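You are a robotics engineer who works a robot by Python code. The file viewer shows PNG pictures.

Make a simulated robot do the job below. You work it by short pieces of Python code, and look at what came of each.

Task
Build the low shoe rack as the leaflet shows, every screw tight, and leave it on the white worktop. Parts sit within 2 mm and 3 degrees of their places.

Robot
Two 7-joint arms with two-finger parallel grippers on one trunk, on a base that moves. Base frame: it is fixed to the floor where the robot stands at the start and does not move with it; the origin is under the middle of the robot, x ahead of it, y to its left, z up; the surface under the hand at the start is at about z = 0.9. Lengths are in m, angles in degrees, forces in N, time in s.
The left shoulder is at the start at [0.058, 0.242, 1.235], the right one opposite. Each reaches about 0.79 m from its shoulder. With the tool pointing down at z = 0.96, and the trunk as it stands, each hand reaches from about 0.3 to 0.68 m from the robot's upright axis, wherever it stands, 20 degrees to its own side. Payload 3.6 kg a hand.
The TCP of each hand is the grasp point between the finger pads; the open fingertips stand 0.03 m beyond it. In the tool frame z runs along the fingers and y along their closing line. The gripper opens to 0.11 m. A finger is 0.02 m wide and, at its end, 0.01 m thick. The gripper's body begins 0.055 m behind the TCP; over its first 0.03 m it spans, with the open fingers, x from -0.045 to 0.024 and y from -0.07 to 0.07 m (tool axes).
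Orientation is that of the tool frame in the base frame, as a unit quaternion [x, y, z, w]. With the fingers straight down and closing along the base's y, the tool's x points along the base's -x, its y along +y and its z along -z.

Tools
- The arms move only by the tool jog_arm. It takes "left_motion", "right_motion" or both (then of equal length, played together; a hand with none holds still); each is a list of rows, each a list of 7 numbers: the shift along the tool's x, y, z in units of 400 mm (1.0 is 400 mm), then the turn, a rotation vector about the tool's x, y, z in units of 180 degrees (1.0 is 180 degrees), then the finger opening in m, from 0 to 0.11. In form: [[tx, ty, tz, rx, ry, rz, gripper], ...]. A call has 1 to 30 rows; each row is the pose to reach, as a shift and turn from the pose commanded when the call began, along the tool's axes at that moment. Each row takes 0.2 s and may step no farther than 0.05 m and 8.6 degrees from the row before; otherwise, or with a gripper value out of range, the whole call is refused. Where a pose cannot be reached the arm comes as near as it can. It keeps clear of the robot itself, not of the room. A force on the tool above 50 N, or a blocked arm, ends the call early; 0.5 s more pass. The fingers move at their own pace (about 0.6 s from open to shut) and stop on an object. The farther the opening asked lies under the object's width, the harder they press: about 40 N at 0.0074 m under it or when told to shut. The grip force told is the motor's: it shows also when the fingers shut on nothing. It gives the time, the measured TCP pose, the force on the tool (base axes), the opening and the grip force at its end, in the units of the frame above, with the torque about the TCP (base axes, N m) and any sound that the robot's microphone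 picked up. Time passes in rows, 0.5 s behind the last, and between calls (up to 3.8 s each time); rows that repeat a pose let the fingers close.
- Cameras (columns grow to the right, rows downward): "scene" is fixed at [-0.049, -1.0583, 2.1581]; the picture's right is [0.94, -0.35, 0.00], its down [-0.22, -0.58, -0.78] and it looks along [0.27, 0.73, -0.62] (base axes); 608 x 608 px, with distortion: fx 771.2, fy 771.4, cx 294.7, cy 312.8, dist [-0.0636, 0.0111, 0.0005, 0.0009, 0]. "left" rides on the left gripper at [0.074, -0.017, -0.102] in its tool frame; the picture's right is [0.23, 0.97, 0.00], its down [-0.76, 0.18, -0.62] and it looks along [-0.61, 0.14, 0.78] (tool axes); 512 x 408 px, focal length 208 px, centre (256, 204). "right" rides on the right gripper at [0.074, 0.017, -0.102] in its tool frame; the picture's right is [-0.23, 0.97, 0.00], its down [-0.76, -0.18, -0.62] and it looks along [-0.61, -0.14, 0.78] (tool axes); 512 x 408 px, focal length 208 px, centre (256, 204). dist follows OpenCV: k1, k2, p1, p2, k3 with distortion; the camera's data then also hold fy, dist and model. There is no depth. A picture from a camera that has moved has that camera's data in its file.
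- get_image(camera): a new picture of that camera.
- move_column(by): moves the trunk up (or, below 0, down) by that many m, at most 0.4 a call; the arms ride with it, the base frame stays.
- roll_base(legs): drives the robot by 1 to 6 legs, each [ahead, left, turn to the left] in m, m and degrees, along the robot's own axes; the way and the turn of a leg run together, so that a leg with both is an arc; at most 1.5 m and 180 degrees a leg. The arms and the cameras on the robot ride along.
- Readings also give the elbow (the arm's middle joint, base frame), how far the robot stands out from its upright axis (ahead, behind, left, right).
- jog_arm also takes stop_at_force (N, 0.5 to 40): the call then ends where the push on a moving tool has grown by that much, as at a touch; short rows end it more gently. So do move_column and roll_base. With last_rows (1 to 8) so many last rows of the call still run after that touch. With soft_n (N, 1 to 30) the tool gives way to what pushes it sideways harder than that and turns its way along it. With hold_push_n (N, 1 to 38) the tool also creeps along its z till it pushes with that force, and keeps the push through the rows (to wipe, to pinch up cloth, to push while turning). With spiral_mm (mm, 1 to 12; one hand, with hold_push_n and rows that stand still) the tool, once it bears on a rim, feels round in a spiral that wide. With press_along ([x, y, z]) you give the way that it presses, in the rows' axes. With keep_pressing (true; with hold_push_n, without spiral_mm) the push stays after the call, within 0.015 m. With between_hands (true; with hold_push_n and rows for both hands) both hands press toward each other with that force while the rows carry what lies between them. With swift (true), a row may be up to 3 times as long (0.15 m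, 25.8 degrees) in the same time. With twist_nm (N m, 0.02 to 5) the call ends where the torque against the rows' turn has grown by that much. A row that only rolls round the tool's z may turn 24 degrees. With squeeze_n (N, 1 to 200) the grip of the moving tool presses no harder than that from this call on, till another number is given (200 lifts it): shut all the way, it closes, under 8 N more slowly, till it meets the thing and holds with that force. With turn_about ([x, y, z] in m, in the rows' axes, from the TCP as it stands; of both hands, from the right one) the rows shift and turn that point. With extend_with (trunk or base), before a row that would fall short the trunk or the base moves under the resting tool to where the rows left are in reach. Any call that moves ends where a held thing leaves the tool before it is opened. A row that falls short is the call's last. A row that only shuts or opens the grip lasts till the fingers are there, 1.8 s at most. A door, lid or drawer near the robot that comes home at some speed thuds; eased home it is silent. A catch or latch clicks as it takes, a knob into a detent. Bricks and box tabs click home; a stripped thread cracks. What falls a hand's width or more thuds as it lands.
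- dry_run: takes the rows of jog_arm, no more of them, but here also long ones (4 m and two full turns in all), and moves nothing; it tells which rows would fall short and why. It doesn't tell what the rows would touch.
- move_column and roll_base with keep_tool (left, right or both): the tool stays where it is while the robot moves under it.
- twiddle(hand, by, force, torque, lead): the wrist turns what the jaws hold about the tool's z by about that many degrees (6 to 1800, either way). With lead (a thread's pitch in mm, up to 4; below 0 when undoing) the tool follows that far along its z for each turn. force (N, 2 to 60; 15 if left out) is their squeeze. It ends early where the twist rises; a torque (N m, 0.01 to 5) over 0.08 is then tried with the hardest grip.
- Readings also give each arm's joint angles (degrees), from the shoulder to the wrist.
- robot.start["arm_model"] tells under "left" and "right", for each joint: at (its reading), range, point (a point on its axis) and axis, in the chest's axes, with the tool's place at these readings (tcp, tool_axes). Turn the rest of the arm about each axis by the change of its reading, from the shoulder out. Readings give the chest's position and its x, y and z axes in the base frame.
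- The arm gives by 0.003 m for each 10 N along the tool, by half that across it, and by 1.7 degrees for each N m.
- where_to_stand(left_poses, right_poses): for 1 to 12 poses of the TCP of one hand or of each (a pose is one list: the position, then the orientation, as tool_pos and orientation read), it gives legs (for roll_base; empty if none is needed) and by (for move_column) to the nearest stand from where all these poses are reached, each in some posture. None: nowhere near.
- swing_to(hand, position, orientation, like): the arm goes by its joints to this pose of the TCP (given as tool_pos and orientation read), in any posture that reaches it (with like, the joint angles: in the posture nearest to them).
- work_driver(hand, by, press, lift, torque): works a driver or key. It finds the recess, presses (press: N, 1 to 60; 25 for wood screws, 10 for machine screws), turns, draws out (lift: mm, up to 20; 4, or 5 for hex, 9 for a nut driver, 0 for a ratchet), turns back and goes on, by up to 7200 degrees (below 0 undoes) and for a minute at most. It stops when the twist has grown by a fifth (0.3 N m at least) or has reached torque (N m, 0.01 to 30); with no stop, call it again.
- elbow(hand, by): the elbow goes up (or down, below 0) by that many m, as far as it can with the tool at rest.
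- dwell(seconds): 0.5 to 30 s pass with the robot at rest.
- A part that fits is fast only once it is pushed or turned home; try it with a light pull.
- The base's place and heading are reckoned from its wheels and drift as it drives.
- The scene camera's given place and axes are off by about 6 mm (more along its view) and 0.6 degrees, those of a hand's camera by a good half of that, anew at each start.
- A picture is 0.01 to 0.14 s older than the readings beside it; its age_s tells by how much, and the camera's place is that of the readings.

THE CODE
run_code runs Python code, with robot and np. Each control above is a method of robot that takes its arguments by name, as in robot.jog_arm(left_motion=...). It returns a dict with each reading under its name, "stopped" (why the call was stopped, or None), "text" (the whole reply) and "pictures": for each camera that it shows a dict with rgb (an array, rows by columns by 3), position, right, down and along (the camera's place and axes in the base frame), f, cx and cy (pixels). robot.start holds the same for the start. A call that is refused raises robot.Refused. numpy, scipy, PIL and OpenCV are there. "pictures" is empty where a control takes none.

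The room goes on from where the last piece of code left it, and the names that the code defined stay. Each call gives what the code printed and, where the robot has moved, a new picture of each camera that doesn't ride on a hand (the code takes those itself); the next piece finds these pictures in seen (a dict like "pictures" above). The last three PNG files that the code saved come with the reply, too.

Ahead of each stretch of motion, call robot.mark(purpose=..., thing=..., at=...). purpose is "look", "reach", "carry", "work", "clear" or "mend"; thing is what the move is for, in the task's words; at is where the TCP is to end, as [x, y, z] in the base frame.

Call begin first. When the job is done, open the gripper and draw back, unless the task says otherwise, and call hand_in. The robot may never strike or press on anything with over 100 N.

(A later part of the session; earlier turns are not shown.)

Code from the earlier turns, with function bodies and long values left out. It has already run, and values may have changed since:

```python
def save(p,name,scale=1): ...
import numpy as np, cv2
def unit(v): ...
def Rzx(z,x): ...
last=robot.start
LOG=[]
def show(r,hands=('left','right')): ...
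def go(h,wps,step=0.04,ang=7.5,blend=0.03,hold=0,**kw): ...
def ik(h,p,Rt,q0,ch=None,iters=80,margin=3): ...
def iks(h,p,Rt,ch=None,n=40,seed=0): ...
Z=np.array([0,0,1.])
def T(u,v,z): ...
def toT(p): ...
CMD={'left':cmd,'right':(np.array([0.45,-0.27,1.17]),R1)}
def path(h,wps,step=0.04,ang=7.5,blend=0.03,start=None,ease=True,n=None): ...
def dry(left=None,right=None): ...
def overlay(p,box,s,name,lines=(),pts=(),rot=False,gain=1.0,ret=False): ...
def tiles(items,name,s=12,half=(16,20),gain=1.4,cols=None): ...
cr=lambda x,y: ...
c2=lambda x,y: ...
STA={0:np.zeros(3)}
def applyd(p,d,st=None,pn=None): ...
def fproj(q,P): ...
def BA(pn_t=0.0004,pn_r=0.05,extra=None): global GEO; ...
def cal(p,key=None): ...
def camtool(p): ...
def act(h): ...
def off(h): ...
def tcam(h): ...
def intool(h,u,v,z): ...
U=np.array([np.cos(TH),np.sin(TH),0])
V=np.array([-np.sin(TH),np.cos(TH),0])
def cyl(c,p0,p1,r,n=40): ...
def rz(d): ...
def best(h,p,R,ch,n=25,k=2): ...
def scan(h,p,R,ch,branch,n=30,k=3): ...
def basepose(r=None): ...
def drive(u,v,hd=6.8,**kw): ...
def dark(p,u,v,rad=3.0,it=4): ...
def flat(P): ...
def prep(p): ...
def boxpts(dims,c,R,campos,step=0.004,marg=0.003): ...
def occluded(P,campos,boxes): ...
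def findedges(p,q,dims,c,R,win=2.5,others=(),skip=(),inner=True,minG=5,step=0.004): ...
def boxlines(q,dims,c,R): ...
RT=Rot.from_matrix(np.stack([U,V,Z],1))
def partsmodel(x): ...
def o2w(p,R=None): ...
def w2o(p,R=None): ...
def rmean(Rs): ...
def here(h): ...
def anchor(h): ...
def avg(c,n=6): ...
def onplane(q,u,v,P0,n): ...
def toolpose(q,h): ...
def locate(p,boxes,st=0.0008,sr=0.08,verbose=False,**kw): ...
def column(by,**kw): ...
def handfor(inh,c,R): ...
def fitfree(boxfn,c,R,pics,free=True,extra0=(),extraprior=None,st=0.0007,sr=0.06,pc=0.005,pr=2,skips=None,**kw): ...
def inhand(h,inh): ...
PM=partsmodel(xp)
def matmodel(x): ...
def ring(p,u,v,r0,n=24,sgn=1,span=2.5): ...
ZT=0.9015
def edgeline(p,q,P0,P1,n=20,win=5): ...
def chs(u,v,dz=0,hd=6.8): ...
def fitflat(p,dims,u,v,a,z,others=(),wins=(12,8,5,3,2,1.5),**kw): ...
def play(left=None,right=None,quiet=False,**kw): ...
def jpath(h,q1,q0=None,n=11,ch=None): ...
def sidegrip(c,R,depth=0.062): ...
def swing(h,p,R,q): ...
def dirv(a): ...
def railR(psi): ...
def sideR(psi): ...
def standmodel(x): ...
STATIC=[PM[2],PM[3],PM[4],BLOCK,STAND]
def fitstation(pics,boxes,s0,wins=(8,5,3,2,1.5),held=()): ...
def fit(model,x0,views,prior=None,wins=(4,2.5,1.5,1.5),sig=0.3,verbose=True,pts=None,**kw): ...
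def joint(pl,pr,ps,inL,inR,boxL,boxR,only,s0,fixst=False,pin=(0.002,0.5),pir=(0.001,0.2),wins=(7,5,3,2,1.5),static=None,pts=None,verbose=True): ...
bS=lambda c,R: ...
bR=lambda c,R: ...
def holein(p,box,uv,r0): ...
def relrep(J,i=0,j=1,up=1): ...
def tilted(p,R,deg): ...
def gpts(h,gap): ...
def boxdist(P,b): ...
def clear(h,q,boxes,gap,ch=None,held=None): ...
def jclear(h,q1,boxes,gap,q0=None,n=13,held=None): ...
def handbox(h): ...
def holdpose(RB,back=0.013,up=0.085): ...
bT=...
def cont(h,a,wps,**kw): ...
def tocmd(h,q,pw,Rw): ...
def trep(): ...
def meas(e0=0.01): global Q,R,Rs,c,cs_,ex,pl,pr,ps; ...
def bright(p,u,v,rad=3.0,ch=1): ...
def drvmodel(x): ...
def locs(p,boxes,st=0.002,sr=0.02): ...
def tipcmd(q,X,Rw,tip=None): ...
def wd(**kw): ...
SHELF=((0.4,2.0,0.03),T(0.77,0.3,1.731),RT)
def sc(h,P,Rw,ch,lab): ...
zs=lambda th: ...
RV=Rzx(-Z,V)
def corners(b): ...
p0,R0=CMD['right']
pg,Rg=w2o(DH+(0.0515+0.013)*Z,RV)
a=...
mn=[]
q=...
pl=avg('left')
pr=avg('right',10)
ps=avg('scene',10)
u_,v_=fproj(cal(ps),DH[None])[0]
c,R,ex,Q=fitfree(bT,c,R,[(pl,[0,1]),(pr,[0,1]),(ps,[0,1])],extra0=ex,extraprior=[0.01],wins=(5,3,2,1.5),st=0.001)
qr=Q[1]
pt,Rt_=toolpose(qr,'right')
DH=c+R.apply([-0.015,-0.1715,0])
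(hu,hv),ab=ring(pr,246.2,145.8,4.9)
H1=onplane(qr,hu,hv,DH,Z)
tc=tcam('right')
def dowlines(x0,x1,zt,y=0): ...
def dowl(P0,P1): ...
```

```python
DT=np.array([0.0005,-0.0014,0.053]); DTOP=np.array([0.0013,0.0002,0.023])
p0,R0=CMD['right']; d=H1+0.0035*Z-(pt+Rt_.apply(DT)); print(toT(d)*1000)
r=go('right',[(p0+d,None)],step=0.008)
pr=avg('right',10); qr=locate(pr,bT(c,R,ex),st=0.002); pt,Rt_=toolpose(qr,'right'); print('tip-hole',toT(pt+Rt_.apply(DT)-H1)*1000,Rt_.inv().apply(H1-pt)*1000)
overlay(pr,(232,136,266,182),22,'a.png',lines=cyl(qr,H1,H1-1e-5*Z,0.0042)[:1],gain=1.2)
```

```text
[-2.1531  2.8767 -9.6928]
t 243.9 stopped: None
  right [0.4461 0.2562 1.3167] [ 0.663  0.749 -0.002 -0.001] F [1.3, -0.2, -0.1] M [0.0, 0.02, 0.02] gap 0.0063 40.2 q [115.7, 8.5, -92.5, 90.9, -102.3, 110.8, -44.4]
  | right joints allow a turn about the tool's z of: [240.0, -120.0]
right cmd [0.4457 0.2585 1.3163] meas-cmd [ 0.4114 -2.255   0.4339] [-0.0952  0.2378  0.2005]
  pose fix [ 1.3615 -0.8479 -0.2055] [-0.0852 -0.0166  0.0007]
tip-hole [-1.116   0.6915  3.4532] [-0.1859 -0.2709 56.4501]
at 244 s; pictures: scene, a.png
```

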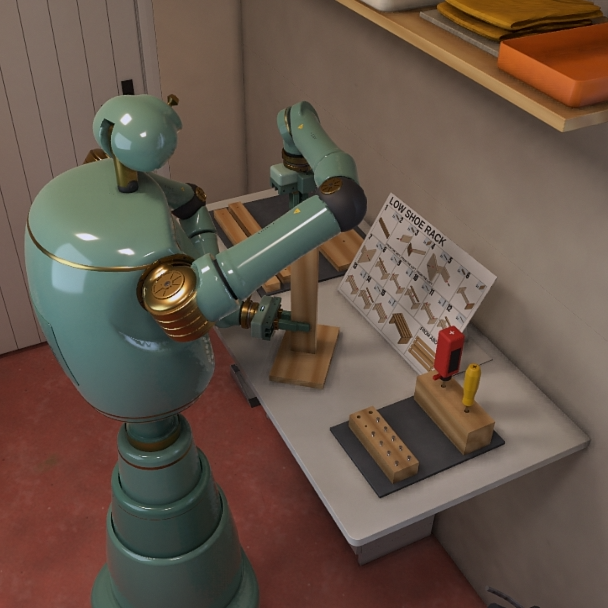

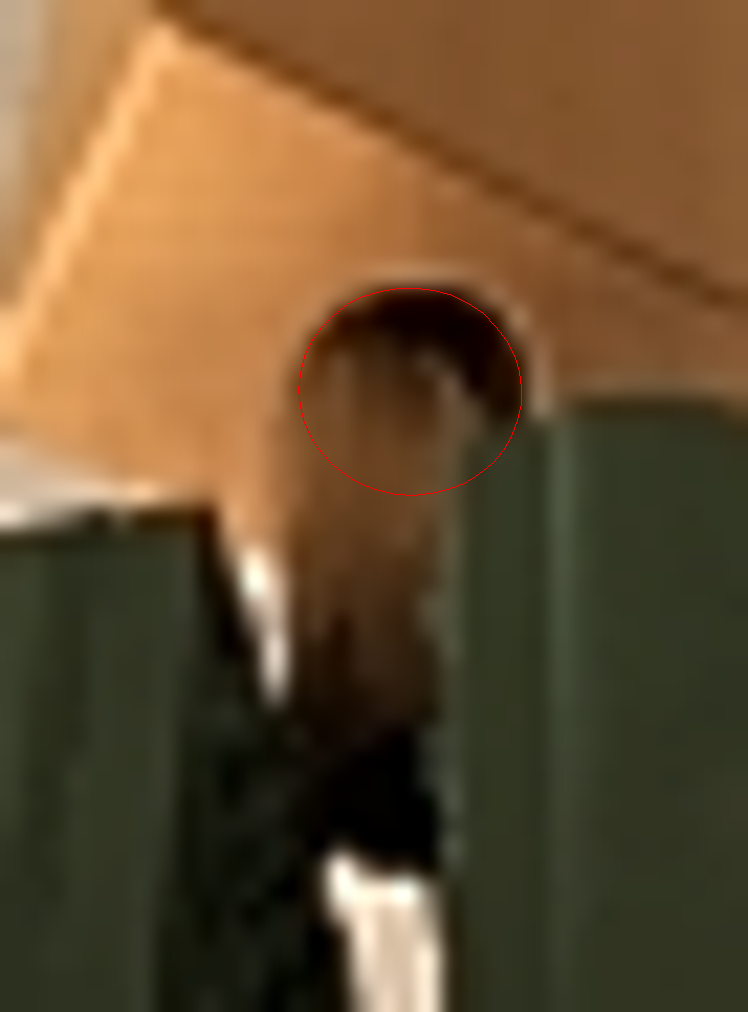

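```python
p0,R0=CMD['right']; z_touch=p0[2]-0.00345
W=lambda x,y,z: p0+R0.apply([x/1000,y/1000,0])-z/1000*Z
robot.mark(purpose='work',thing='second dowel (push it into the rail)',at=[float(x) for x in W(-1.2,0,19)])
a=[(W(*k),R0,0.0) for k in ((-0.6,0.9,2),(-0.6,0.9,4.5),(-0.7,0.7,7),(-1.0,0.2,10),(-1.2,0,13),(-1.2,0,16),(-1.2,0,19))]
r=play(right=a); show(last,['left'])
pr=avg('right',6); qr=locate(pr,bT(c,R,ex),st=0.002); pt,Rt_=toolpose(qr,'right'); print('hole in tool',Rt_.inv().apply(H1-pt)*1000)
overlay(pr,(226,136,272,186),20,'a.png',gain=1.4)
```

```text
t 245.7 stopped: None
  right [0.4464 0.2571 1.305 ] [ 0.663  0.748  0.001 -0.001] F [0.1, -1.6, 21.4] M [-0.04, -0.01, 0.05] gap 0.0063 40.5 q [114.3, 8.7, -92.9, 92.0, -103.0, 109.2, -43.0]
  | right joints allow a turn about the tool's z of: [240.0, -130.0]
right cmd [0.4458 0.2573 1.2973] meas-cmd [ 0.57   -0.1634  7.7339] [0.1618 0.0096 0.1245]
t 245.7 stopped: None
  left [0.4476 0.256  1.0021] [ 0.677 -0.205  0.677  0.204] F [2.9, 1.2, -0.6] M [-0.22, 0.11, -0.04] gap 0.0176 40.3 q [55.1, 28.7, -121.4, 99.9, -48.9, -74.6, -30.2]
  | right joints allow a turn about the tool's z of: [240.0, -130.0]
  pose fix [1.208  0.0805 0.9305] [-0.0478 -0.035  -0.0057]
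hole in tool [ 0.0396 -0.4183 44.9491]
at 246 s; pictures: scene, a.png
```

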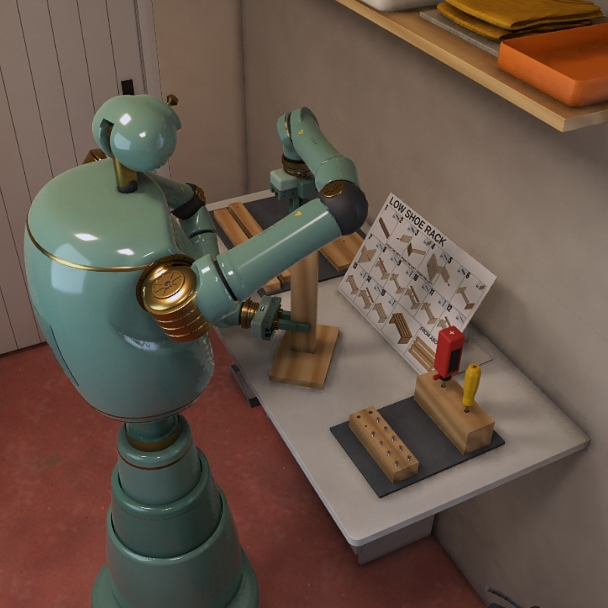

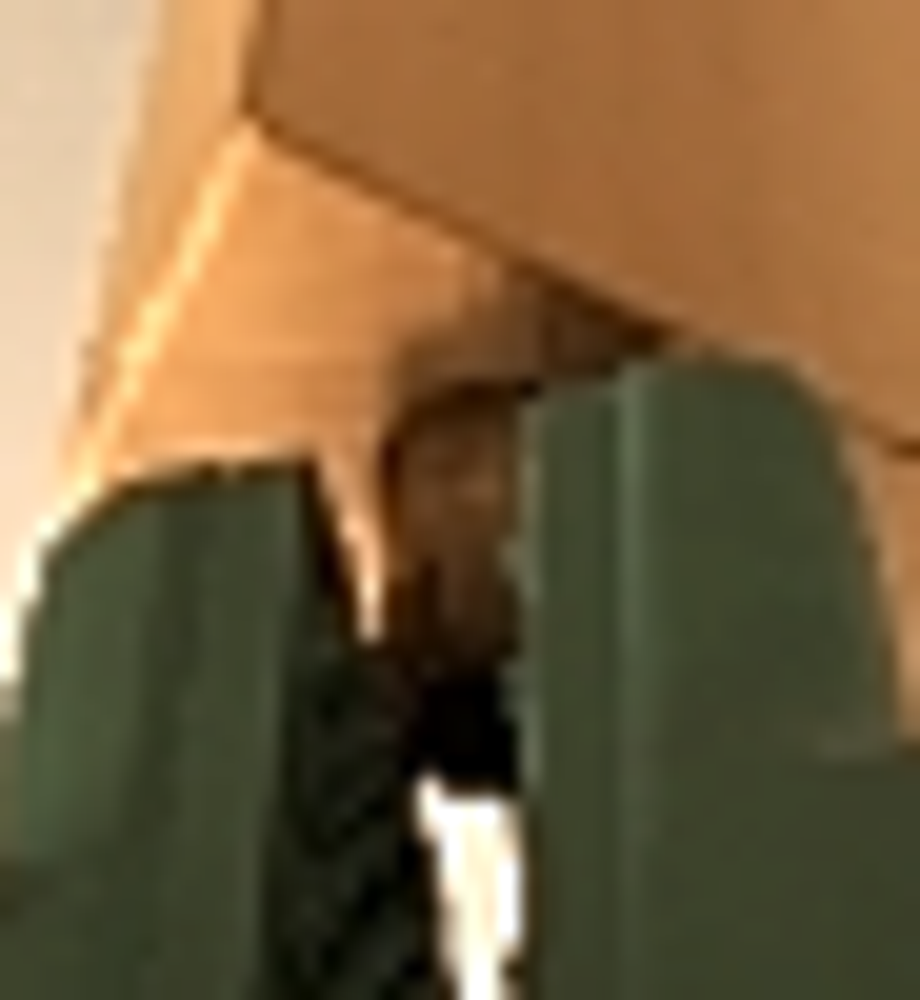

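```python
p0,R0=CMD['right']
a=[(p0+0.006*Z,R0,0.0),(p0+0.007*Z,R0,0.016),(p0+0.019*Z,R0,0.016),(p0+0.019*Z,R0,0.0)]
a+=[(p0+z*Z,R0,0.0) for z in (0.013,0.007,0.001,-0.004,-0.008,-0.0105)]
r=play(right=a); show(last,['left'])
pr=avg('right',6); qr=locate(pr,bT(c,R,ex),st=0.002); pt,Rt_=toolpose(qr,'right'); print('hole in tool',Rt_.inv().apply(H1-pt)*1000)
overlay(pr,(226,136,272,186),20,'a.png',gain=1.4)
```

```text
t 248.4 stopped: None
  right [0.4445 0.2561 1.3036] [0.663 0.749 0.007 0.   ] F [4.2, -2.1, 40.2] M [-0.07, -0.09, 0.04] gap 0.0001 29.1 q [114.1, 9.0, -92.9, 92.8, -103.3, 108.2, -42.0]
  | right joints allow a turn about the tool's z of: [240.0, -130.0]
right cmd [0.4458 0.2573 1.2868] meas-cmd [-1.33   -1.1634 16.8339] [ 0.5995 -0.5326  0.2004]
t 248.4 stopped: None
  left [0.4473 0.2559 1.0021] [ 0.676 -0.207  0.677  0.205] F [0.5, 1.6, -0.3] M [-0.16, 0.06, -0.02] gap 0.0176 40.3 q [55.1, 28.7, -121.5, 99.7, -49.0, -74.7, -30.1]
  | right joints allow a turn about the tool's z of: [240.0, -130.0]
  pose fix [ 2.6007 -0.4729  1.4009] [-0.094   0.0948  0.0287]
hole in tool [-0.9139 -1.0003 43.2518]
at 248 s; pictures: scene, a.png
```

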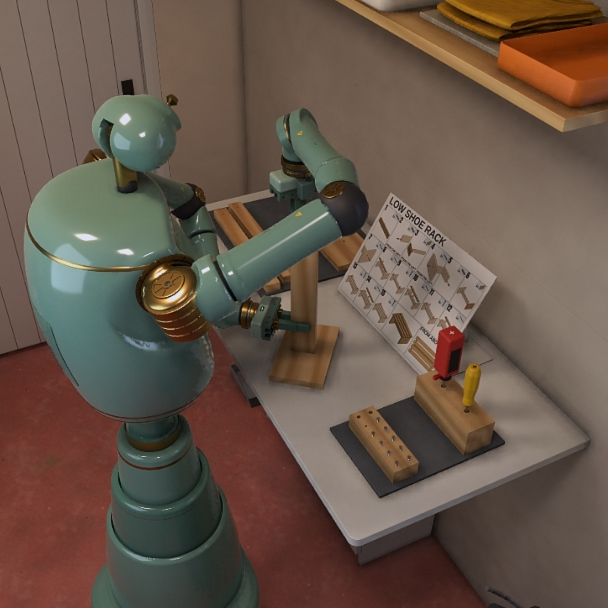

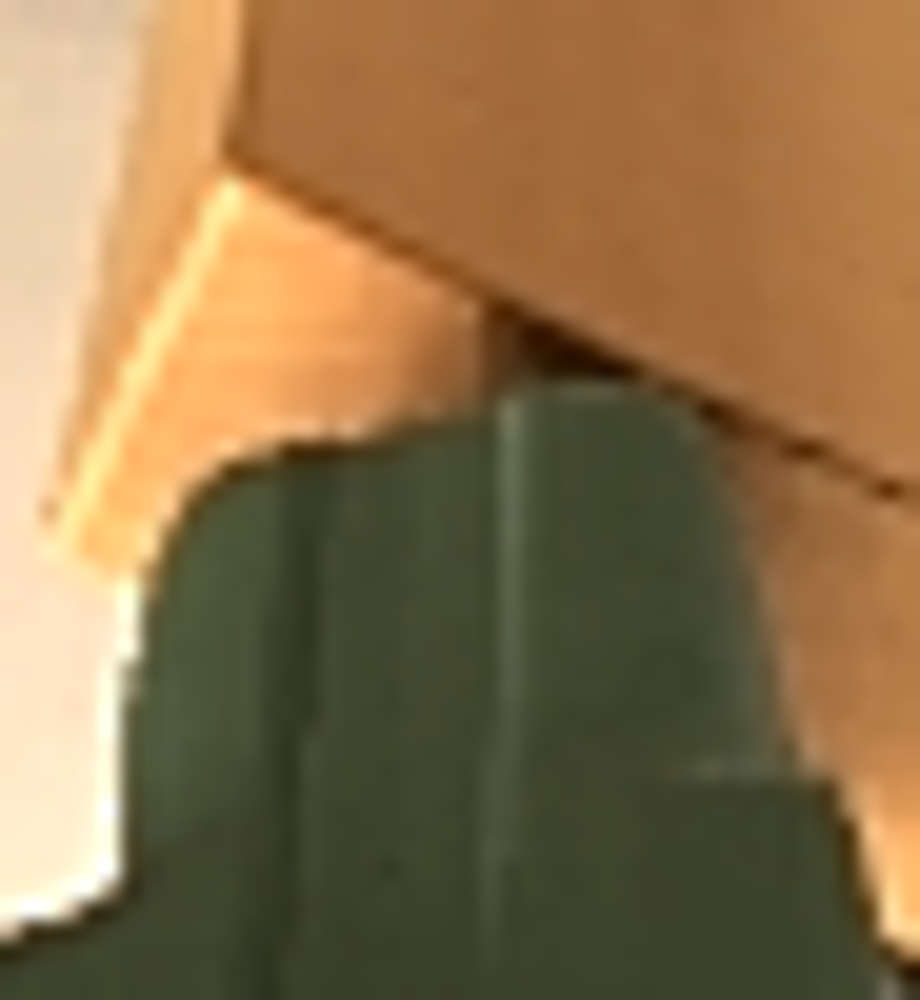

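```python
def dstep(dz,n=2):
    global pr,qr,pt,Rt_
    p0,R0=CMD['right']; r=play(right=[(p0-dz*(i+1)/n*Z,R0,0.0) for i in range(n)])
    pr=avg('right',6); qr=locate(pr,bT(c,R,ex),st=0.002); pt,Rt_=toolpose(qr,'right'); print('hole in tool',Rt_.inv().apply(H1-pt)*1000); return r
r=dstep(0.0045,3)
```

```text
t 249.2 stopped: None
  right [0.4449 0.2564 1.3013] [0.663 0.749 0.008 0.   ] F [1.9, -1.9, 48.6] M [-0.01, -0.04, 0.03] gap 0.0001 29.5 q [113.9, 9.1, -92.9, 92.9, -103.4, 107.9, -41.9]
  | right joints allow a turn about the tool's z of: [240.0, -130.0]
right cmd [0.4458 0.2573 1.2823] meas-cmd [-0.93   -0.8634 19.0339] [ 0.6852 -0.6086  0.2004]
  pose fix [ 1.9385 -0.6612  1.3324] [-0.0541  0.0159  0.0109]
hole in tool [-0.8852 -1.002  41.7192]
at 249 s; pictures: scene
```

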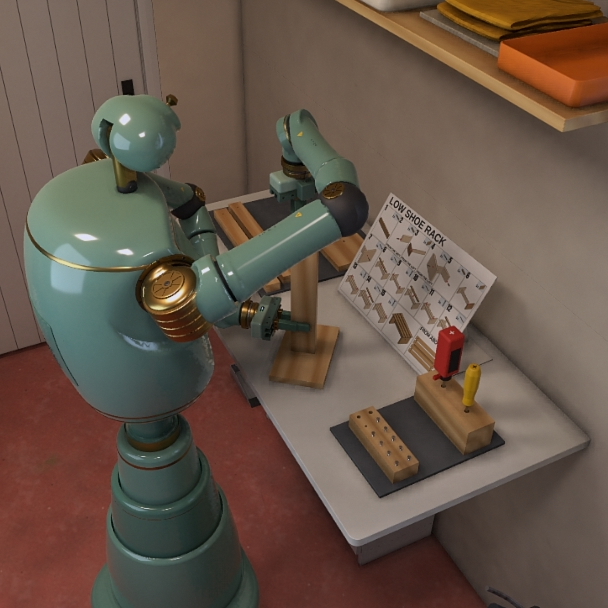

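```python
for r_ in LOG:
    if 'left_tool_pos' in r_ and 58<r_['time']<75: print(r_['time'],r_['left_tool_pos'],r_['left_wrist_force'],r_['right_tool_pos'][2])
p0,R0=CMD['right']
robot.mark(purpose='clear',thing='second dowel',at=[float(x) for x in p0+0.045*Z+0.03*U])
r=go('right',[(p0+0.028*Z,None,0.0),(p0+0.040*Z+0.025*U+0.03*V,None,0.04)],step=0.02,blend=0.004)
pl=avg('left');pr=avg('right',12);ps=avg('scene')
c,R,ex,Q=fitfree(bT,c,R,[(pl,[0,1]),(pr,[0,1]),(ps,[0,1])],extra0=ex,extraprior=[0.01],wins=(5,3,2,1.5),st=0.001); trep()
qr=Q[1]; DH=c+R.apply([-0.015,-0.1715,0]); u_,v_=fproj(qr,(DH+0.005*Z)[None])[0]; u_=int(u_);v_=int(v_)
overlay(pr,(u_-20,v_-20,u_+20,v_+20),24,'a.png',lines=cyl(qr,DH,DH+0.0088*Z,0.004)+cyl(qr,DH+0.010*Z,DH+0.0101*Z,0.003)[:1],gain=1.2)
overlay(pr,(u_-20,v_-20,u_+20,v_+20),24,'b.png',gain=1.2)
```

```text
60.2 [0.3485, 0.8146, 1.2863] [-1.5, 0.9, 16.8] 1.0731
62.8 [0.347, 0.815, 1.273] [-0.1, 1.7, 34.6] 1.0731
65.3 [0.347, 0.8148, 1.2953] [0.1, 0.3, 0.8] 1.0732
66.2 [0.3501, 0.8145, 1.2921] [0.8, 0.9, 1.5] 1.0731
69.2 [0.3492, 0.8138, 1.2886] [-0.8, 1.4, 34.4] 1.0731
70.7 [0.3488, 0.8145, 1.2857] [0.7, 2.3, 38.7] 1.0731
71.8 [0.3472, 0.8152, 1.2841] [-1.0, 3.1, 42.0] 1.0729
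72.9 [0.3472, 0.8155, 1.2837] [-1.2, 1.3, 47.6] 1.0729
74.8 [0.3493, 0.8143, 1.2969] [-0.1, 0.5, 0.0] 1.0727
t 250.7 stopped: None
  right [0.4668 0.2924 1.3214] [ 0.663  0.749 -0.003  0.001] F [0.1, 0.3, -0.4] M [-0.01, 0.03, 0.01] gap 0.0396 0.1 q [116.5, 1.0, -94.6, 78.3, -101.4, 111.6, -50.4]
  | right joints allow a turn about the tool's z of: [250.0, -120.0]
right cmd [0.4671 0.29   1.3223] meas-cmd [-0.3021  2.3876 -0.8661] [-0.333   0.1426  0.2005]
  view 0 box 0 e4:16:-0.16 e5:15:+0.30 e7:21:-0.01
  view 0 box 1 e0:9:+0.00 e2:10:-0.04 e6:22:-0.08
  view 1 box 0 e0:12:+0.21 e1:15:-0.34 e3:7:-0.01 e4:34:-0.30 e5:10:+0.10 e7:77:+0.11 e10:4:-0.03
  view 1 box 1 e2:11:+0.02 e4:34:-0.05 e6:36:-0.10 e8:4:-0.06 e10:4:-0.07
  view 2 box 0 e0:2:-0.30 e2:15:-0.07 e4:40:-0.11 e10:4:+1.30 e11:3:+0.28
  view 2 box 1 e0:14:-0.11 e2:32:-0.04 e3:32:+0.06 e4:39:+0.02 e9:4:+0.01 e10:4:+0.06 e11:4:+0.89
 shift(uvz) [ 0.0125 -0.6335  0.505 ] rot [ 0.0664 -0.0076 -0.0843] extra [-0.0112] sd [0.69 0.73 0.73] [0.07 0.06 0.15]
   pn [-0.64  0.08 -0.63] [ 0.006 -0.006  0.003]
   pn [ 1.01 -0.05  0.66] [-0.017 -0.021  0.001]
   pn [-1.47 -0.01 -0.19] [0.001 0.009 0.008]
axis [-0.1019  0.192 ] psi -40.733542793049175 twist [-0.6409] [0.4796 0.1841 1.09  ]
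by left [0.4792 0.1844 1.0898] [0.1476 0.2055] -40.99035951625083
at 251 s; pictures: scene, a.png, b.png
```

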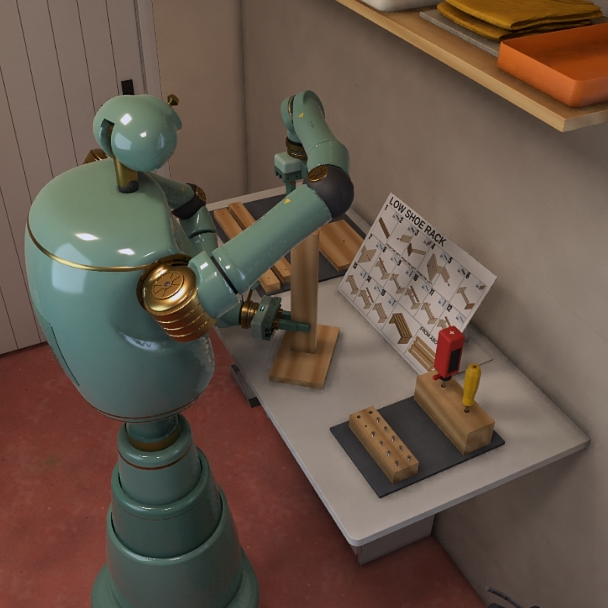

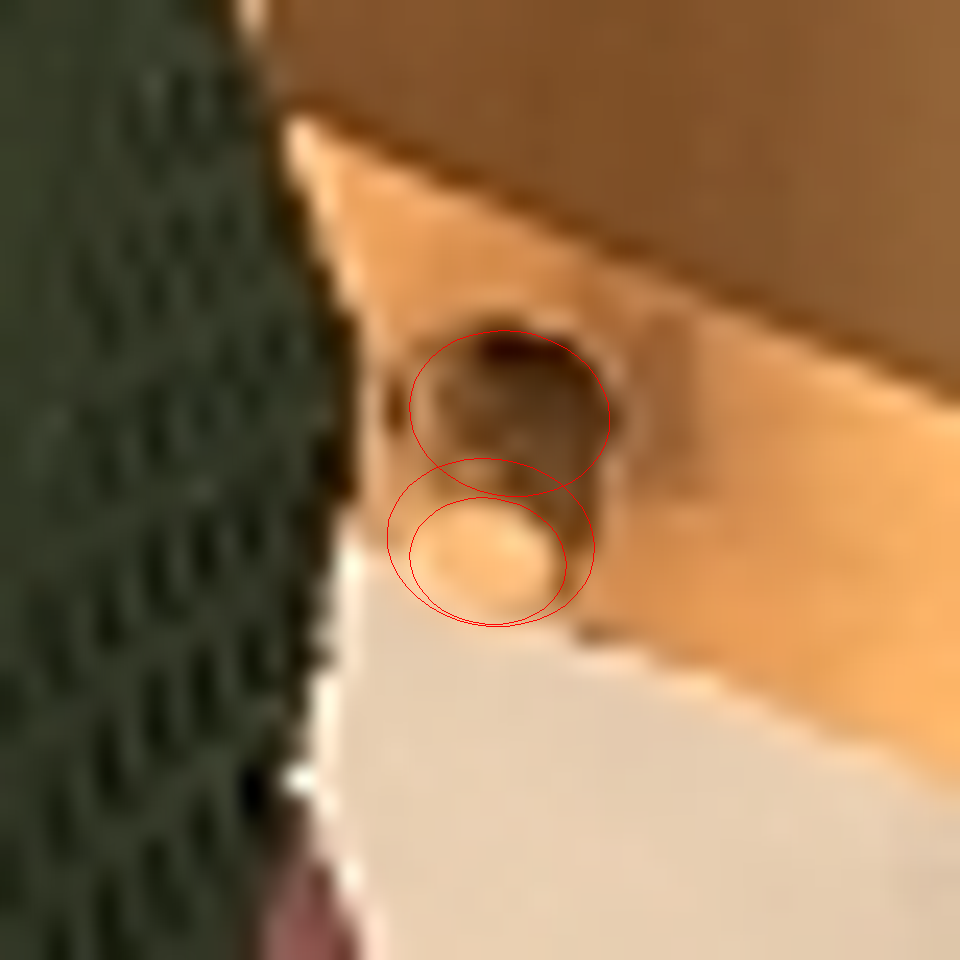

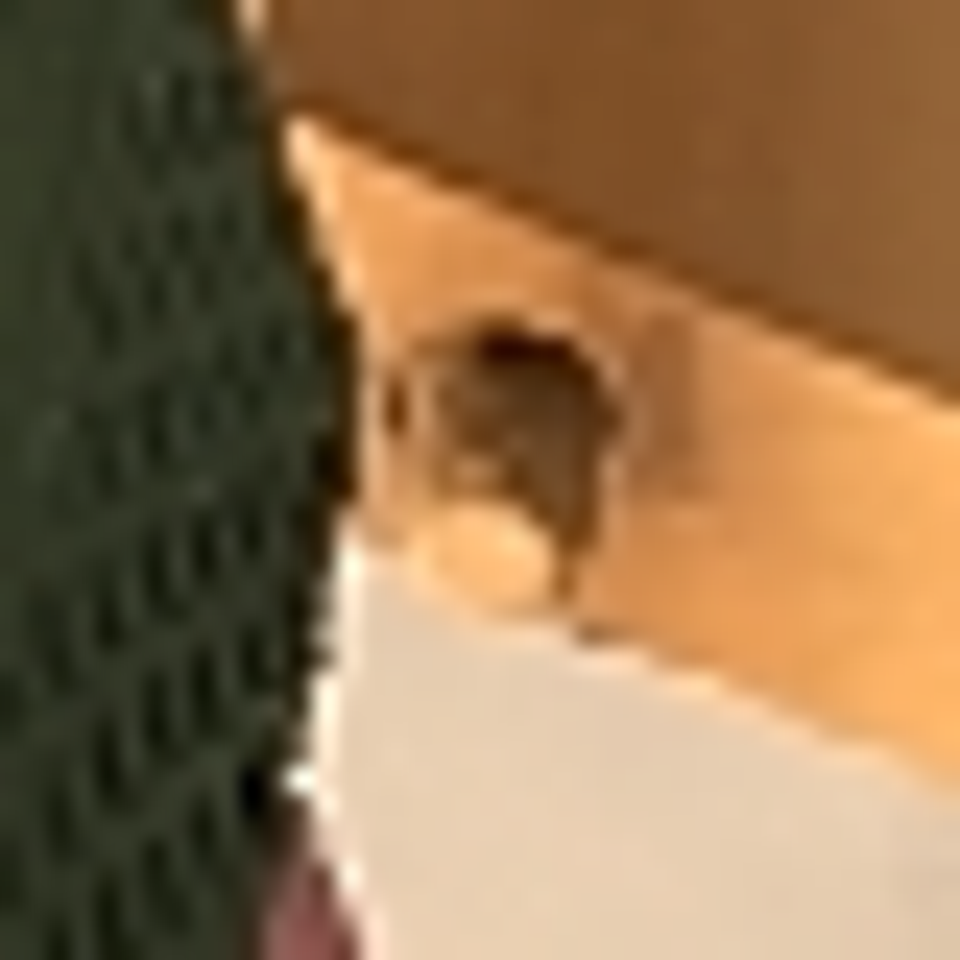

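```python
TPOSE=(c,R,ex); TB=bT(c,R,ex)
print(toT(PM[2][1]),np.degrees((RT.inv()*PM[2][2]).as_rotvec()))
ch=chs(0.11,0.78,-0.08)
def Rdr(tilt,az): 
    z_=np.sin(np.radians(tilt))*dirv(az)-np.cos(np.radians(tilt))*Z; return Rzx(z_,dirv(az))
for tilt,az in ((30,0),(30,10),(38,0)):
    Rd_=Rdr(tilt,az)
    for P in (T(0.79,0.493,0.927),T(0.70,0.868,0.927)):
        print(tilt,az,scan('right',P-Rd_.apply([0,0,0.03]),Rd_,ch,1,n=16,k=2))
Rg_=Rzx(-V,U)
for P in (T(0.678,1.075,0.918),T(0.678,0.994,0.918)): print('left',scan('left',P,Rg_,ch,1,n=16,k=2))
ch2=chs(0.11,0.78,0.13)
s=iks('left',T(0.66,1.085,1.128),Rzx(dirv(-85),U),ch2,n=20); print([(int(m),np.round(q)) for m,q,e in s[:4]])
```

```text
[0.7903 0.5431 0.9181] [ 0.      0.     -1.1046]
30 0 9 [ 121   33 -138   79  -97   44   35] el[0.44 0.38 1.24] || 6 [  73   38  -55   79 -157   94    4] el[0.43 0.37 1.06]
30 0 16 [  97   -6  -95   70 -148   94   52] el[0.49 0.6  1.14] || 10 [  94   -5  -91   70 -153   97   49] el[0.49 0.6  1.13]
30 10 26 [  83   43  -71   78 -138   80    1] el[0.42 0.35 1.1 ] || 14 [ 60  -8  24  78 128 120 -70] el[0.44 0.57 0.98]
30 10 14 [  94   -2  -91   74 -149   91   43] el[0.49 0.58 1.13] || 14 [  94   -2  -91   74 -149   91   43] el[0.49 0.58 1.13]
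38 0 12 [ 120   38 -134   87 -119   42   52] el[0.43 0.36 1.23] || 8 [ 56 -15  27  87 128 107 -59] el[0.42 0.61 0.97]
38 0 13 [ 100   -5 -102   77 -151   90   64] el[0.49 0.59 1.16] || 12 [ 115  -11 -121   77 -127   71   78] el[0.48 0.62 1.22]
left 20 [ 68  34 -64  22 -69 130 -68] el[0.43 1.17 1.03] || 20 [  62   28  -21   22 -114  139  -68] el[0.42 1.16 1.01]
left 45 [ 52  29 -28  48 -87 111 -42] el[0.39 1.16 0.97] || 45 [ 61  37 -60  48 -55 101 -46] el[0.4  1.19 1.01]
[]
at 251 s; pictures: none, as the robot has not moved
```

```python
for tilt,az in ((35,20),(40,25),(40,35)):
    Rd_=Rdr(tilt,az)
    for P in (T(0.79,0.493,0.927),T(0.70,0.868,0.927)):
        print(tilt,az,scan('right',P-Rd_.apply([0,0,0.03]),Rd_,ch,1,n=16,k=2))
for P,a_ in ((T(0.60,1.10,1.128),-75),(T(0.62,1.09,1.128),-70),(T(0.62,1.10,1.14),-75)):
    print(scan('left',P,Rzx(dirv(a_),dirv(a_+90)),ch2,1,n=16,k=2))
```

```text
35 20 46 [  93   48  -90   80 -118   60   -1] el[0.41 0.32 1.13] || 27 [  74   45  -59   80 -136   76  -12] el[0.41 0.34 1.07]
35 20 13 [ 124   -9 -133   82 -106   43   69] el[0.47 0.61 1.26] || 11 [  91    3  -89   81 -153   85   39] el[0.49 0.55 1.11]
40 25 43 [ 100   50 -104   81 -104   44   -3] el[0.4  0.32 1.15] || 33 [  71   47  -57   81 -131   69  -16] el[0.39 0.33 1.06]
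40 25 10 [  92    7  -92   87 -154   78   42] el[0.49 0.53 1.12] || 9 [  91    7  -92   87 -154   78   42] el[0.49 0.53 1.11]
40 35 51 [  78   49  -68   76 -113   63  -31] el[0.4  0.32 1.09] || 40 [  70   45  -52   76 -124   72  -35] el[0.4  0.33 1.06]
40 35 12 [  87   10  -85   87 -151   74   28] el[0.49 0.51 1.09] || 11 [  85   10  -84   87 -153   75   26] el[0.49 0.51 1.09]
62 [ 30  48 -27  64 -62  93 -36] el[0.27 1.25 1.19] || 62 [ 36  54 -43  64 -48  89 -41] el[0.27 1.26 1.21]
63 [ 30  47 -27  66 -59  84 -32] el[0.27 1.24 1.18] || 63 [ 36  52 -42  66 -45  80 -37] el[0.28 1.26 1.21]
57 [ 41  52 -45  60 -50  91 -40] el[0.29 1.25 1.22] || 57 [ 31  37  -8  60 -87 105 -33] el[0.29 1.21 1.16]
at 251 s; pictures: none, as the robot has not moved
```

```python
pL,RL=CMD['left']; tz=RL.apply([0,0,1])
a=[(pL,RL,0.05)]
a=cont('left',a,[(pL-0.062*tz+0.01*Z,None,0.05),(pL-0.062*tz+0.09*V+0.03*U+0.11*Z,rz(-15)*RL,0.05)],blend=0.012)
ql=last['left_joint angles']; mn=[]
for p_,R_,g in a:
    ql,e=ik('left',p_,R_,ql); mn.append(clear('left',ql,TB,g))
print(np.round(mn,3).T,np.round(ql)); d=dry(left=a)
if 'every row' in d['text']:
    robot.mark(purpose='clear',thing='rail',at=[float(x) for x in a[-1][0]])
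    r=play(left=a)
    ps=avg('scene'); pl=avg('left'); pr=avg('right')
    c,R,ex,Q=fitfree(bT,c,R,[(pl,[0,1]),(pr,[0,1]),(ps,[0,1])],extra0=ex,extraprior=[0.01],wins=(5,3,2,1.5),st=0.001); trep(); TPOSE=(c,R,ex); TB=bT(c,R,ex)
    print(last['right_elbow'],last['left_elbow'])
```

```text
[[0.015 0.015 0.016 0.022 0.033 0.046 0.064 0.072]
 [0.038 0.048 0.074 0.096 0.117 0.141 0.166 0.178]] [  84.   58. -141.  120.  -81.  -58.  -10.]
every row is in reach
t 253.4 stopped: None
  left [0.4164 0.3835 1.1129] [ 0.644 -0.293  0.644  0.29 ] F [-0.2, 0.6, 1.0] M [0.02, -0.02, 0.0] gap 0.0496 0.0 q [72.4, 64.3, -124.0, 120.8, -89.9, -46.3, -10.8]
  | left joints allow a turn about the tool's z of: [160.0, -180.0]
left cmd [0.4163 0.3834 1.1109] meas-cmd [0.0896 0.1157 1.9522] [0.1322 0.2826 0.1444]
  view 0 box 0 e3:3:-0.33 e4:43:-0.30 e5:49:+0.60 e7:62:-0.02
  view 0 box 1 e6:23:-0.01
  view 1 box 0 e0:12:+0.27 e1:15:-0.33 e3:15:-0.09 e4:39:-0.35 e5:12:+0.09 e7:80:+0.08 e9:3:-0.34 e10:4:-0.04
  view 1 box 1 e2:11:-0.01 e4:52:-0.04 e6:32:-0.08 e8:4:+0.14 e10:4:+0.09
  view 2 box 0 e0:2:-0.17 e2:15:-0.09 e4:68:+0.07 e10:4:+1.24 e11:3:+0.08
  view 2 box 1 e0:14:-0.09 e2:32:-0.05 e3:32:-0.03 e4:52:+0.00 e9:4:+0.03 e10:4:-0.00 e11:4:+0.86
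 shift(uvz) [ 0.6925 -0.0702 -0.1816] rot [-0.0447  0.0051 -0.2268] extra [-0.0143] sd [0.72 0.87 0.89] [0.09 0.06 0.32]
   pn [-1.09  0.35 -0.38] [ 0.01   0.012 -0.01 ]
   pn [ 1.35 -0.29  0.45] [-0.016 -0.041  0.015]
   pn [-1.15 -0.27 -0.26] [-0.001  0.008  0.003]
axis [-0.1063  0.1476] psi -40.96051107995567 twist [-0.8172] [0.4803 0.184  1.0898]
by left [0.4608 0.3126 1.1998] [0.2815 0.3568] -55.97119597116427
[0.4071, 0.0126, 1.4922] [0.1818, 0.7244, 1.2971]
at 253 s; pictures: scene
```

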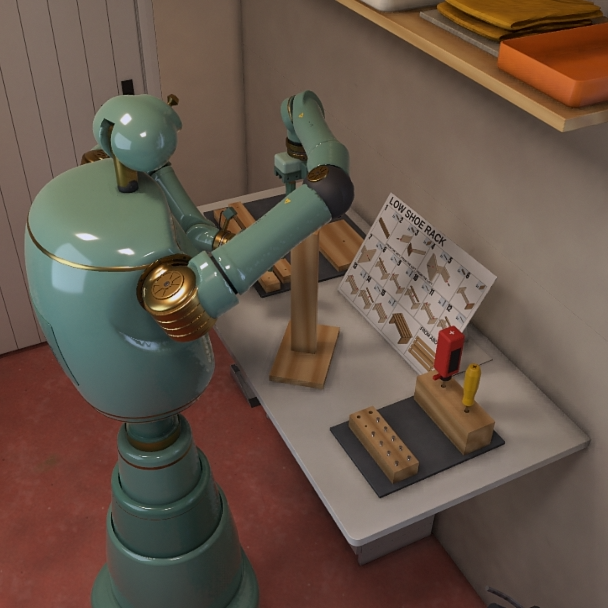

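```python
robot.mark(purpose='reach',thing='second side',at=[float(x) for x in T(0.77,0.49,0.95)])
r=drive(0.11,0.78,6.8)
s0=STA[2].copy(); ST=3; STA[3]=s0
pl=avg('left'); pr=avg('right'); ps=avg('scene')
save(pl,'l.png',2); save(pr,'r.png',2)
print([ (b[0],toT(b[1])) for b in STATIC])
```

```text
t 257.6 stopped: None
  left [0.3717 0.9584 1.1123] [ 0.644 -0.292  0.646  0.288] F [-0.3, 0.5, 0.3] M [0.02, -0.02, -0.01] gap 0.0496 0.1 q [72.3, 64.2, -124.0, 120.8, -89.8, -46.5, -10.9]
  right [0.4235 0.8667 1.3212] [ 0.661  0.751 -0.003  0.001] F [0.5, 0.9, 1.3] M [0.01, -0.03, -0.01] gap 0.0396 0.1 q [116.4, 1.1, -94.6, 78.4, -101.4, 111.4, -50.2]
base [0.1136 0.7544 0.    ] 6.7 [0.0349, 0.7677, 1.367] [0.9925, 0.1172, -0.0345]
left cmd [0.3764 0.9567 1.1109] meas-cmd [-4.7346  1.6825  1.3522] [0.1377 0.1017 0.2325]
right cmd [0.4276 0.8635 1.3223] meas-cmd [-4.0519  3.1765 -1.0661] [-0.3332  0.142   0.3238]
[((np.float64(0.12997346496754467), np.float64(0.20948044121428736), np.float64(0.01789854203149723)), array([0.7903, 0.5431, 0.9181])), ((np.float64(0.04056562942059617), np.float64(0.41860607242644204), np.float64(0.02428621204076003)), array([0.5339, 0.6509, 0.9213])), ((np.float64(0.04056562942059617), np.float64(0.41860607242644204), np.float64(0.02428621204076003)), array([0.5899, 0.6665, 0.9213])), ((0.06, 0.18, np.float64(0.036744892438904886)), array([ 0.4875, -0.1636,  0.9276])), ((0.07, 0.17, 0.072), array([ 0.6668, -0.164 ,  0.9452]))]
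at 258 s; pictures: scene, l.png, r.png
```

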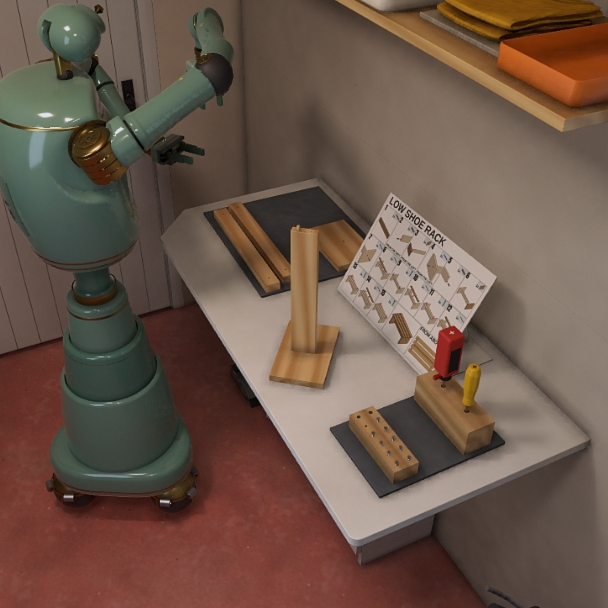

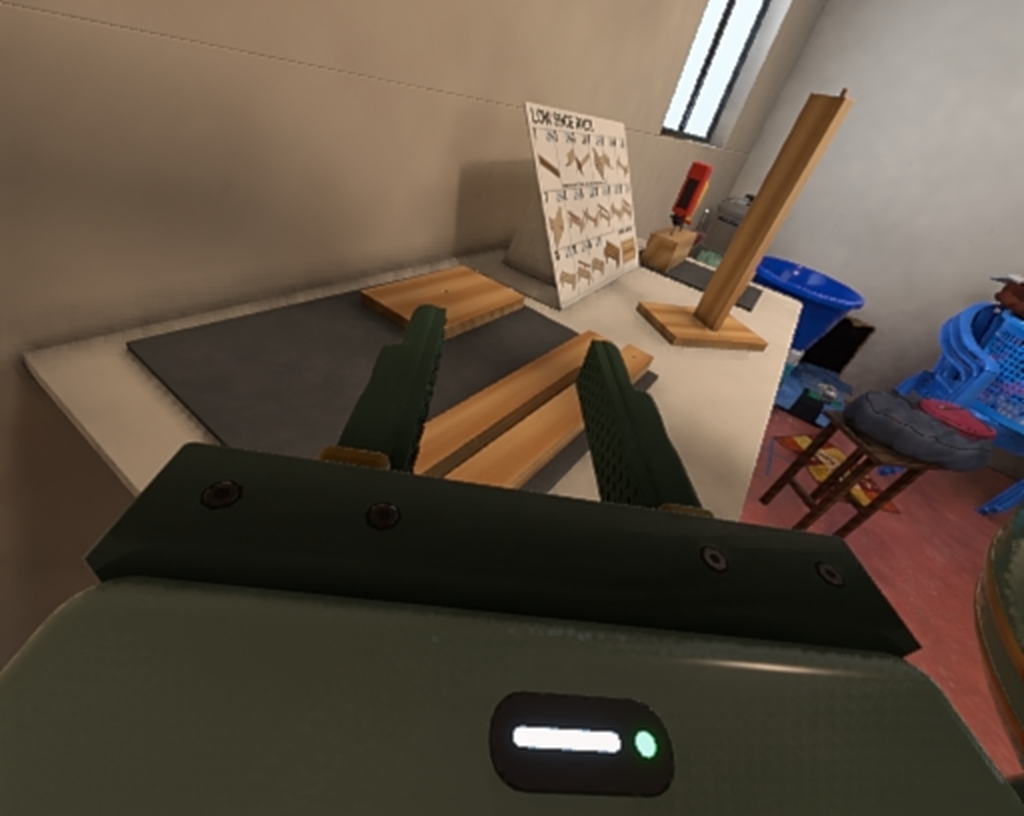

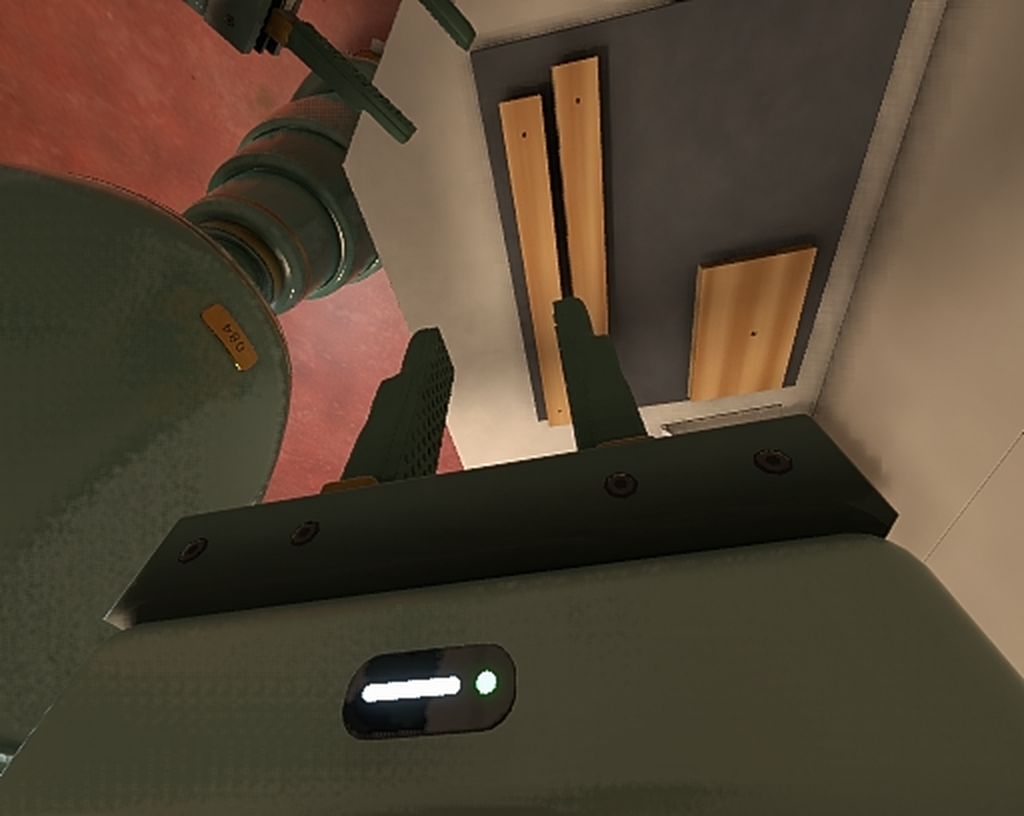

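```python
anchor('left'); anchor('right')
STA[3]=fitstation([(pl,[0,1,2,5,6]),(pr,[0,1,2])],STATIC+TB,s0,wins=(8,5,3,2,1.5))
b0,h0=basepose(); bw=toT(o2w(b0)); print('base world',bw)
chl=chs(*toT(b0)[:2],-0.08,h0)
for P in (T(0.678,1.06,0.918),T(0.678,0.994,0.918)): print('left',scan('left',*w2o(P,Rzx(-V,U)),chl,1,n=16,k=2))
Rd_=Rdr(35,20)
for P in (T(0.79,0.493,0.927),T(0.70,0.868,0.927)): print(scan('right',*w2o(P-Rd_.apply([0,0,0.03]),Rd_),chl,1,n=16,k=2))
pw_,Rw_=w2o(T(0.615,1.085,1.13),Rzx(dirv(-75),dirv(15)))
qw,e=ik('left',pw_,Rw_,[40,54,-46,62,-48,90,-40]); print(qw,e)
TABLE=((0.6,1.3,0.03),T(0.63,0.306,ZT-0.015),RT)
jclear('left',qw,[STATIC[1],STATIC[2],TABLE]+handbox('right'),0.05)
```

```text
view 0 box 0 e1:32:-0.13 e2:19:+0.27 e3:23:+0.13 e4:44:+0.01 e5:43:-0.04 e7:47:-0.93 e8:3:+0.12 e11:2:-0.13
  view 0 box 1 e1:10:+0.07 e4:40:-0.09 e5:44:+0.23 e7:59:+0.16 e8:6:+0.07
  view 0 box 2 e1:5:+0.07 e4:57:+0.82 e5:65:-0.18 e7:79:-0.18
  view 0 box 5 e1:15:+0.03 e3:15:-0.13 e4:73:-0.23 e5:85:+0.06 e7:74:+0.20 e8:4:+0.12 e9:4:-0.26
  view 0 box 6 e0:32:+0.12 e1:32:-0.16 e2:28:+0.19 e4:52:-0.13 e5:52:+0.11 e6:33:-0.18 e8:4:-0.18 e9:4:-0.28 e10:4:+0.22
  view 1 box 0 e1:32:-0.06 e2:13:-0.38 e3:32:+0.23 e4:52:+0.05 e7:52:-0.03 e8:3:-0.06 e9:4:+0.35 e11:2:-0.75
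  view 1 box 1 e1:10:+0.11 e5:104:+0.16 e7:51:+0.10 e9:6:+0.04 e11:6:-0.00
  view 1 box 2 e7:72:-0.12 e9:6:+1.44
station [-5.0262 -0.4851] -0.008060844795186133 sd [1.3251 0.9683] 0.06644371387575672 pn [[-1.0, 0.6, -0.6], [1.0, -0.6, 0.4]]
base world [0.1087 0.7545 0.    ]
left NONE
left 40 [ 62  37 -60  42 -58 108 -51] el[0.41 1.16 1.01] || 40 [ 53  28 -22  42 -96 120 -47] el[0.4  1.13 0.97]
42 [  92   46  -88   80 -121   62    2] el[0.42 0.31 1.13] || 26 [  76   42  -62   80 -138   77   -8] el[0.42 0.32 1.07]
13 [  93   -2  -91   76 -150   83   40] el[0.5  0.55 1.12] || 12 [  92   -2  -90   76 -152   84   39] el[0.5  0.55 1.12]
[ 41.9348  51.1443 -46.7185  56.6314 -49.5406  93.3945 -43.3189] 9.10863090773095e-05
0.0 [0.4762 0.9085 1.1119] z [ 0.5688 -0.8225 -0.0002] wr [0.3681 1.0648 1.1119] [0.173 0.18  0.161 0.23  0.241 0.175]
0.08 [0.5139 0.9214 1.0817] z [ 0.6076 -0.7798 -0.1509] wr [0.3984 1.0696 1.1104] [0.137 0.141 0.145 0.241 0.245 0.195]
0.17 [0.5467 0.9381 1.0567] z [ 0.6254 -0.7257 -0.2868] wr [0.4279 1.076  1.1112] [0.113 0.115 0.131 0.257 0.256 0.208]
0.25 [0.5736 0.9565 1.0371] z [ 0.6192 -0.6727 -0.405 ] wr [0.456  1.0843 1.1141] [0.103 0.096 0.11  0.273 0.269 0.224]
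0.33 [0.594  0.9747 1.023 ] z [ 0.5892 -0.6329 -0.5023] wr [0.4821 1.0949 1.1184] [0.105 0.092 0.094 0.291 0.283 0.243]
0.42 [0.6082 0.9911 1.0145] z [ 0.5392 -0.616  -0.5743] wr [0.5057 1.1082 1.1236] [0.116 0.098 0.088 0.306 0.292 0.25 ]
0.5 [0.6169 1.0048 1.0119] z [ 0.4761 -0.6277 -0.6159] wr [0.5264 1.1241 1.1289] [0.129 0.109 0.09  0.309 0.296 0.256]
0.58 [0.6213 1.0158 1.0159] z [ 0.4086 -0.6687 -0.6212] wr [0.5437 1.1429 1.1339] [0.144 0.123 0.096 0.313 0.304 0.261]
0.67 [0.6229 1.0248 1.0266] z [ 0.3462 -0.7338 -0.5845] wr [0.5571 1.1642 1.1377] [0.161 0.141 0.105 0.317 0.308 0.266]
0.75 [0.6228 1.0337 1.0443] z [ 0.2969 -0.8122 -0.5022] wr [0.5664 1.188  1.1397] [0.184 0.164 0.12  0.318 0.312 0.273]
0.83 [0.6216 1.0449 1.0684] z [ 0.2659 -0.8886 -0.3738] wr [0.571  1.2137 1.1394] [0.202 0.18  0.143 0.319 0.308 0.276]
0.92 [0.6192 1.0611 1.0976] z [ 0.2545 -0.9455 -0.2034] wr [0.5709 1.2408 1.1363] [0.224 0.204 0.175 0.314 0.301 0.265]
1.0 [0.615 1.085 1.13 ] z [ 0.2592 -0.9658 -0.0001] wr [0.5657 1.2685 1.13  ] [0.257 0.241 0.217 0.304 0.295 0.267]
at 258 s; pictures: none, as the robot has not moved
```

```python
robot.mark(purpose='reach',thing='second side',at=[float(x) for x in w2o(T(0.678,0.994,0.918))])
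r=swing('left',pw_,Rw_,qw)
if np.linalg.norm(here('left')[0]-pw_)<0.01:
    r=column(-0.21)
    print(toT(o2w(np.array(last['left_elbow']))),toT(o2w(np.array(last['right_elbow']))))
```

```text
t 260.7 stopped: None
  left [0.4867 1.1504 1.1303] [0.697 0.133 0.134 0.692] F [0.3, 0.3, 0.1] M [0.01, 0.02, 0.0] gap 0.0496 0.0 q [42.3, 51.8, -47.9, 56.9, -48.6, 93.1, -43.7]
left cmd [0.4871 1.1507 1.13  ] meas-cmd [-0.3698 -0.3396  0.3   ] [ 0.4131 -0.0029 -0.0462]
t 263.8 stopped: None
  left [0.4873 1.1512 0.9194] [0.693 0.134 0.133 0.695] F [0.8, 0.0, -0.8] M [-0.02, 0.0, 0.02] gap 0.0496 0.1 q [34.3, 57.6, -34.4, 72.4, -47.9, 87.3, -39.7]
  right [0.4245 0.8666 1.1119] [ 0.661  0.751 -0.003  0.002] F [0.8, 0.7, -0.1] M [0.0, 0.0, 0.0] gap 0.0396 0.1 q [128.7, 3.0, -95.4, 90.0, -94.5, 105.3, -39.1]
[0.0849, 0.772, 1.1607] [0.9781, 0.1155, -0.1731] [-0.271, 0.492]
left cmd [0.4871 1.1507 0.92  ] meas-cmd [ 0.2302  0.4604 -0.6   ] [-0.1746  0.0489 -0.0309]
right cmd [0.4235 0.8671 1.1114] meas-cmd [ 1.0195 -0.4639  0.4949] [-0.0964 -0.0558  0.0187]
[0.2858 1.2547 1.0011] [0.4641 0.5265 1.3045]
at 264 s; pictures: scene
```

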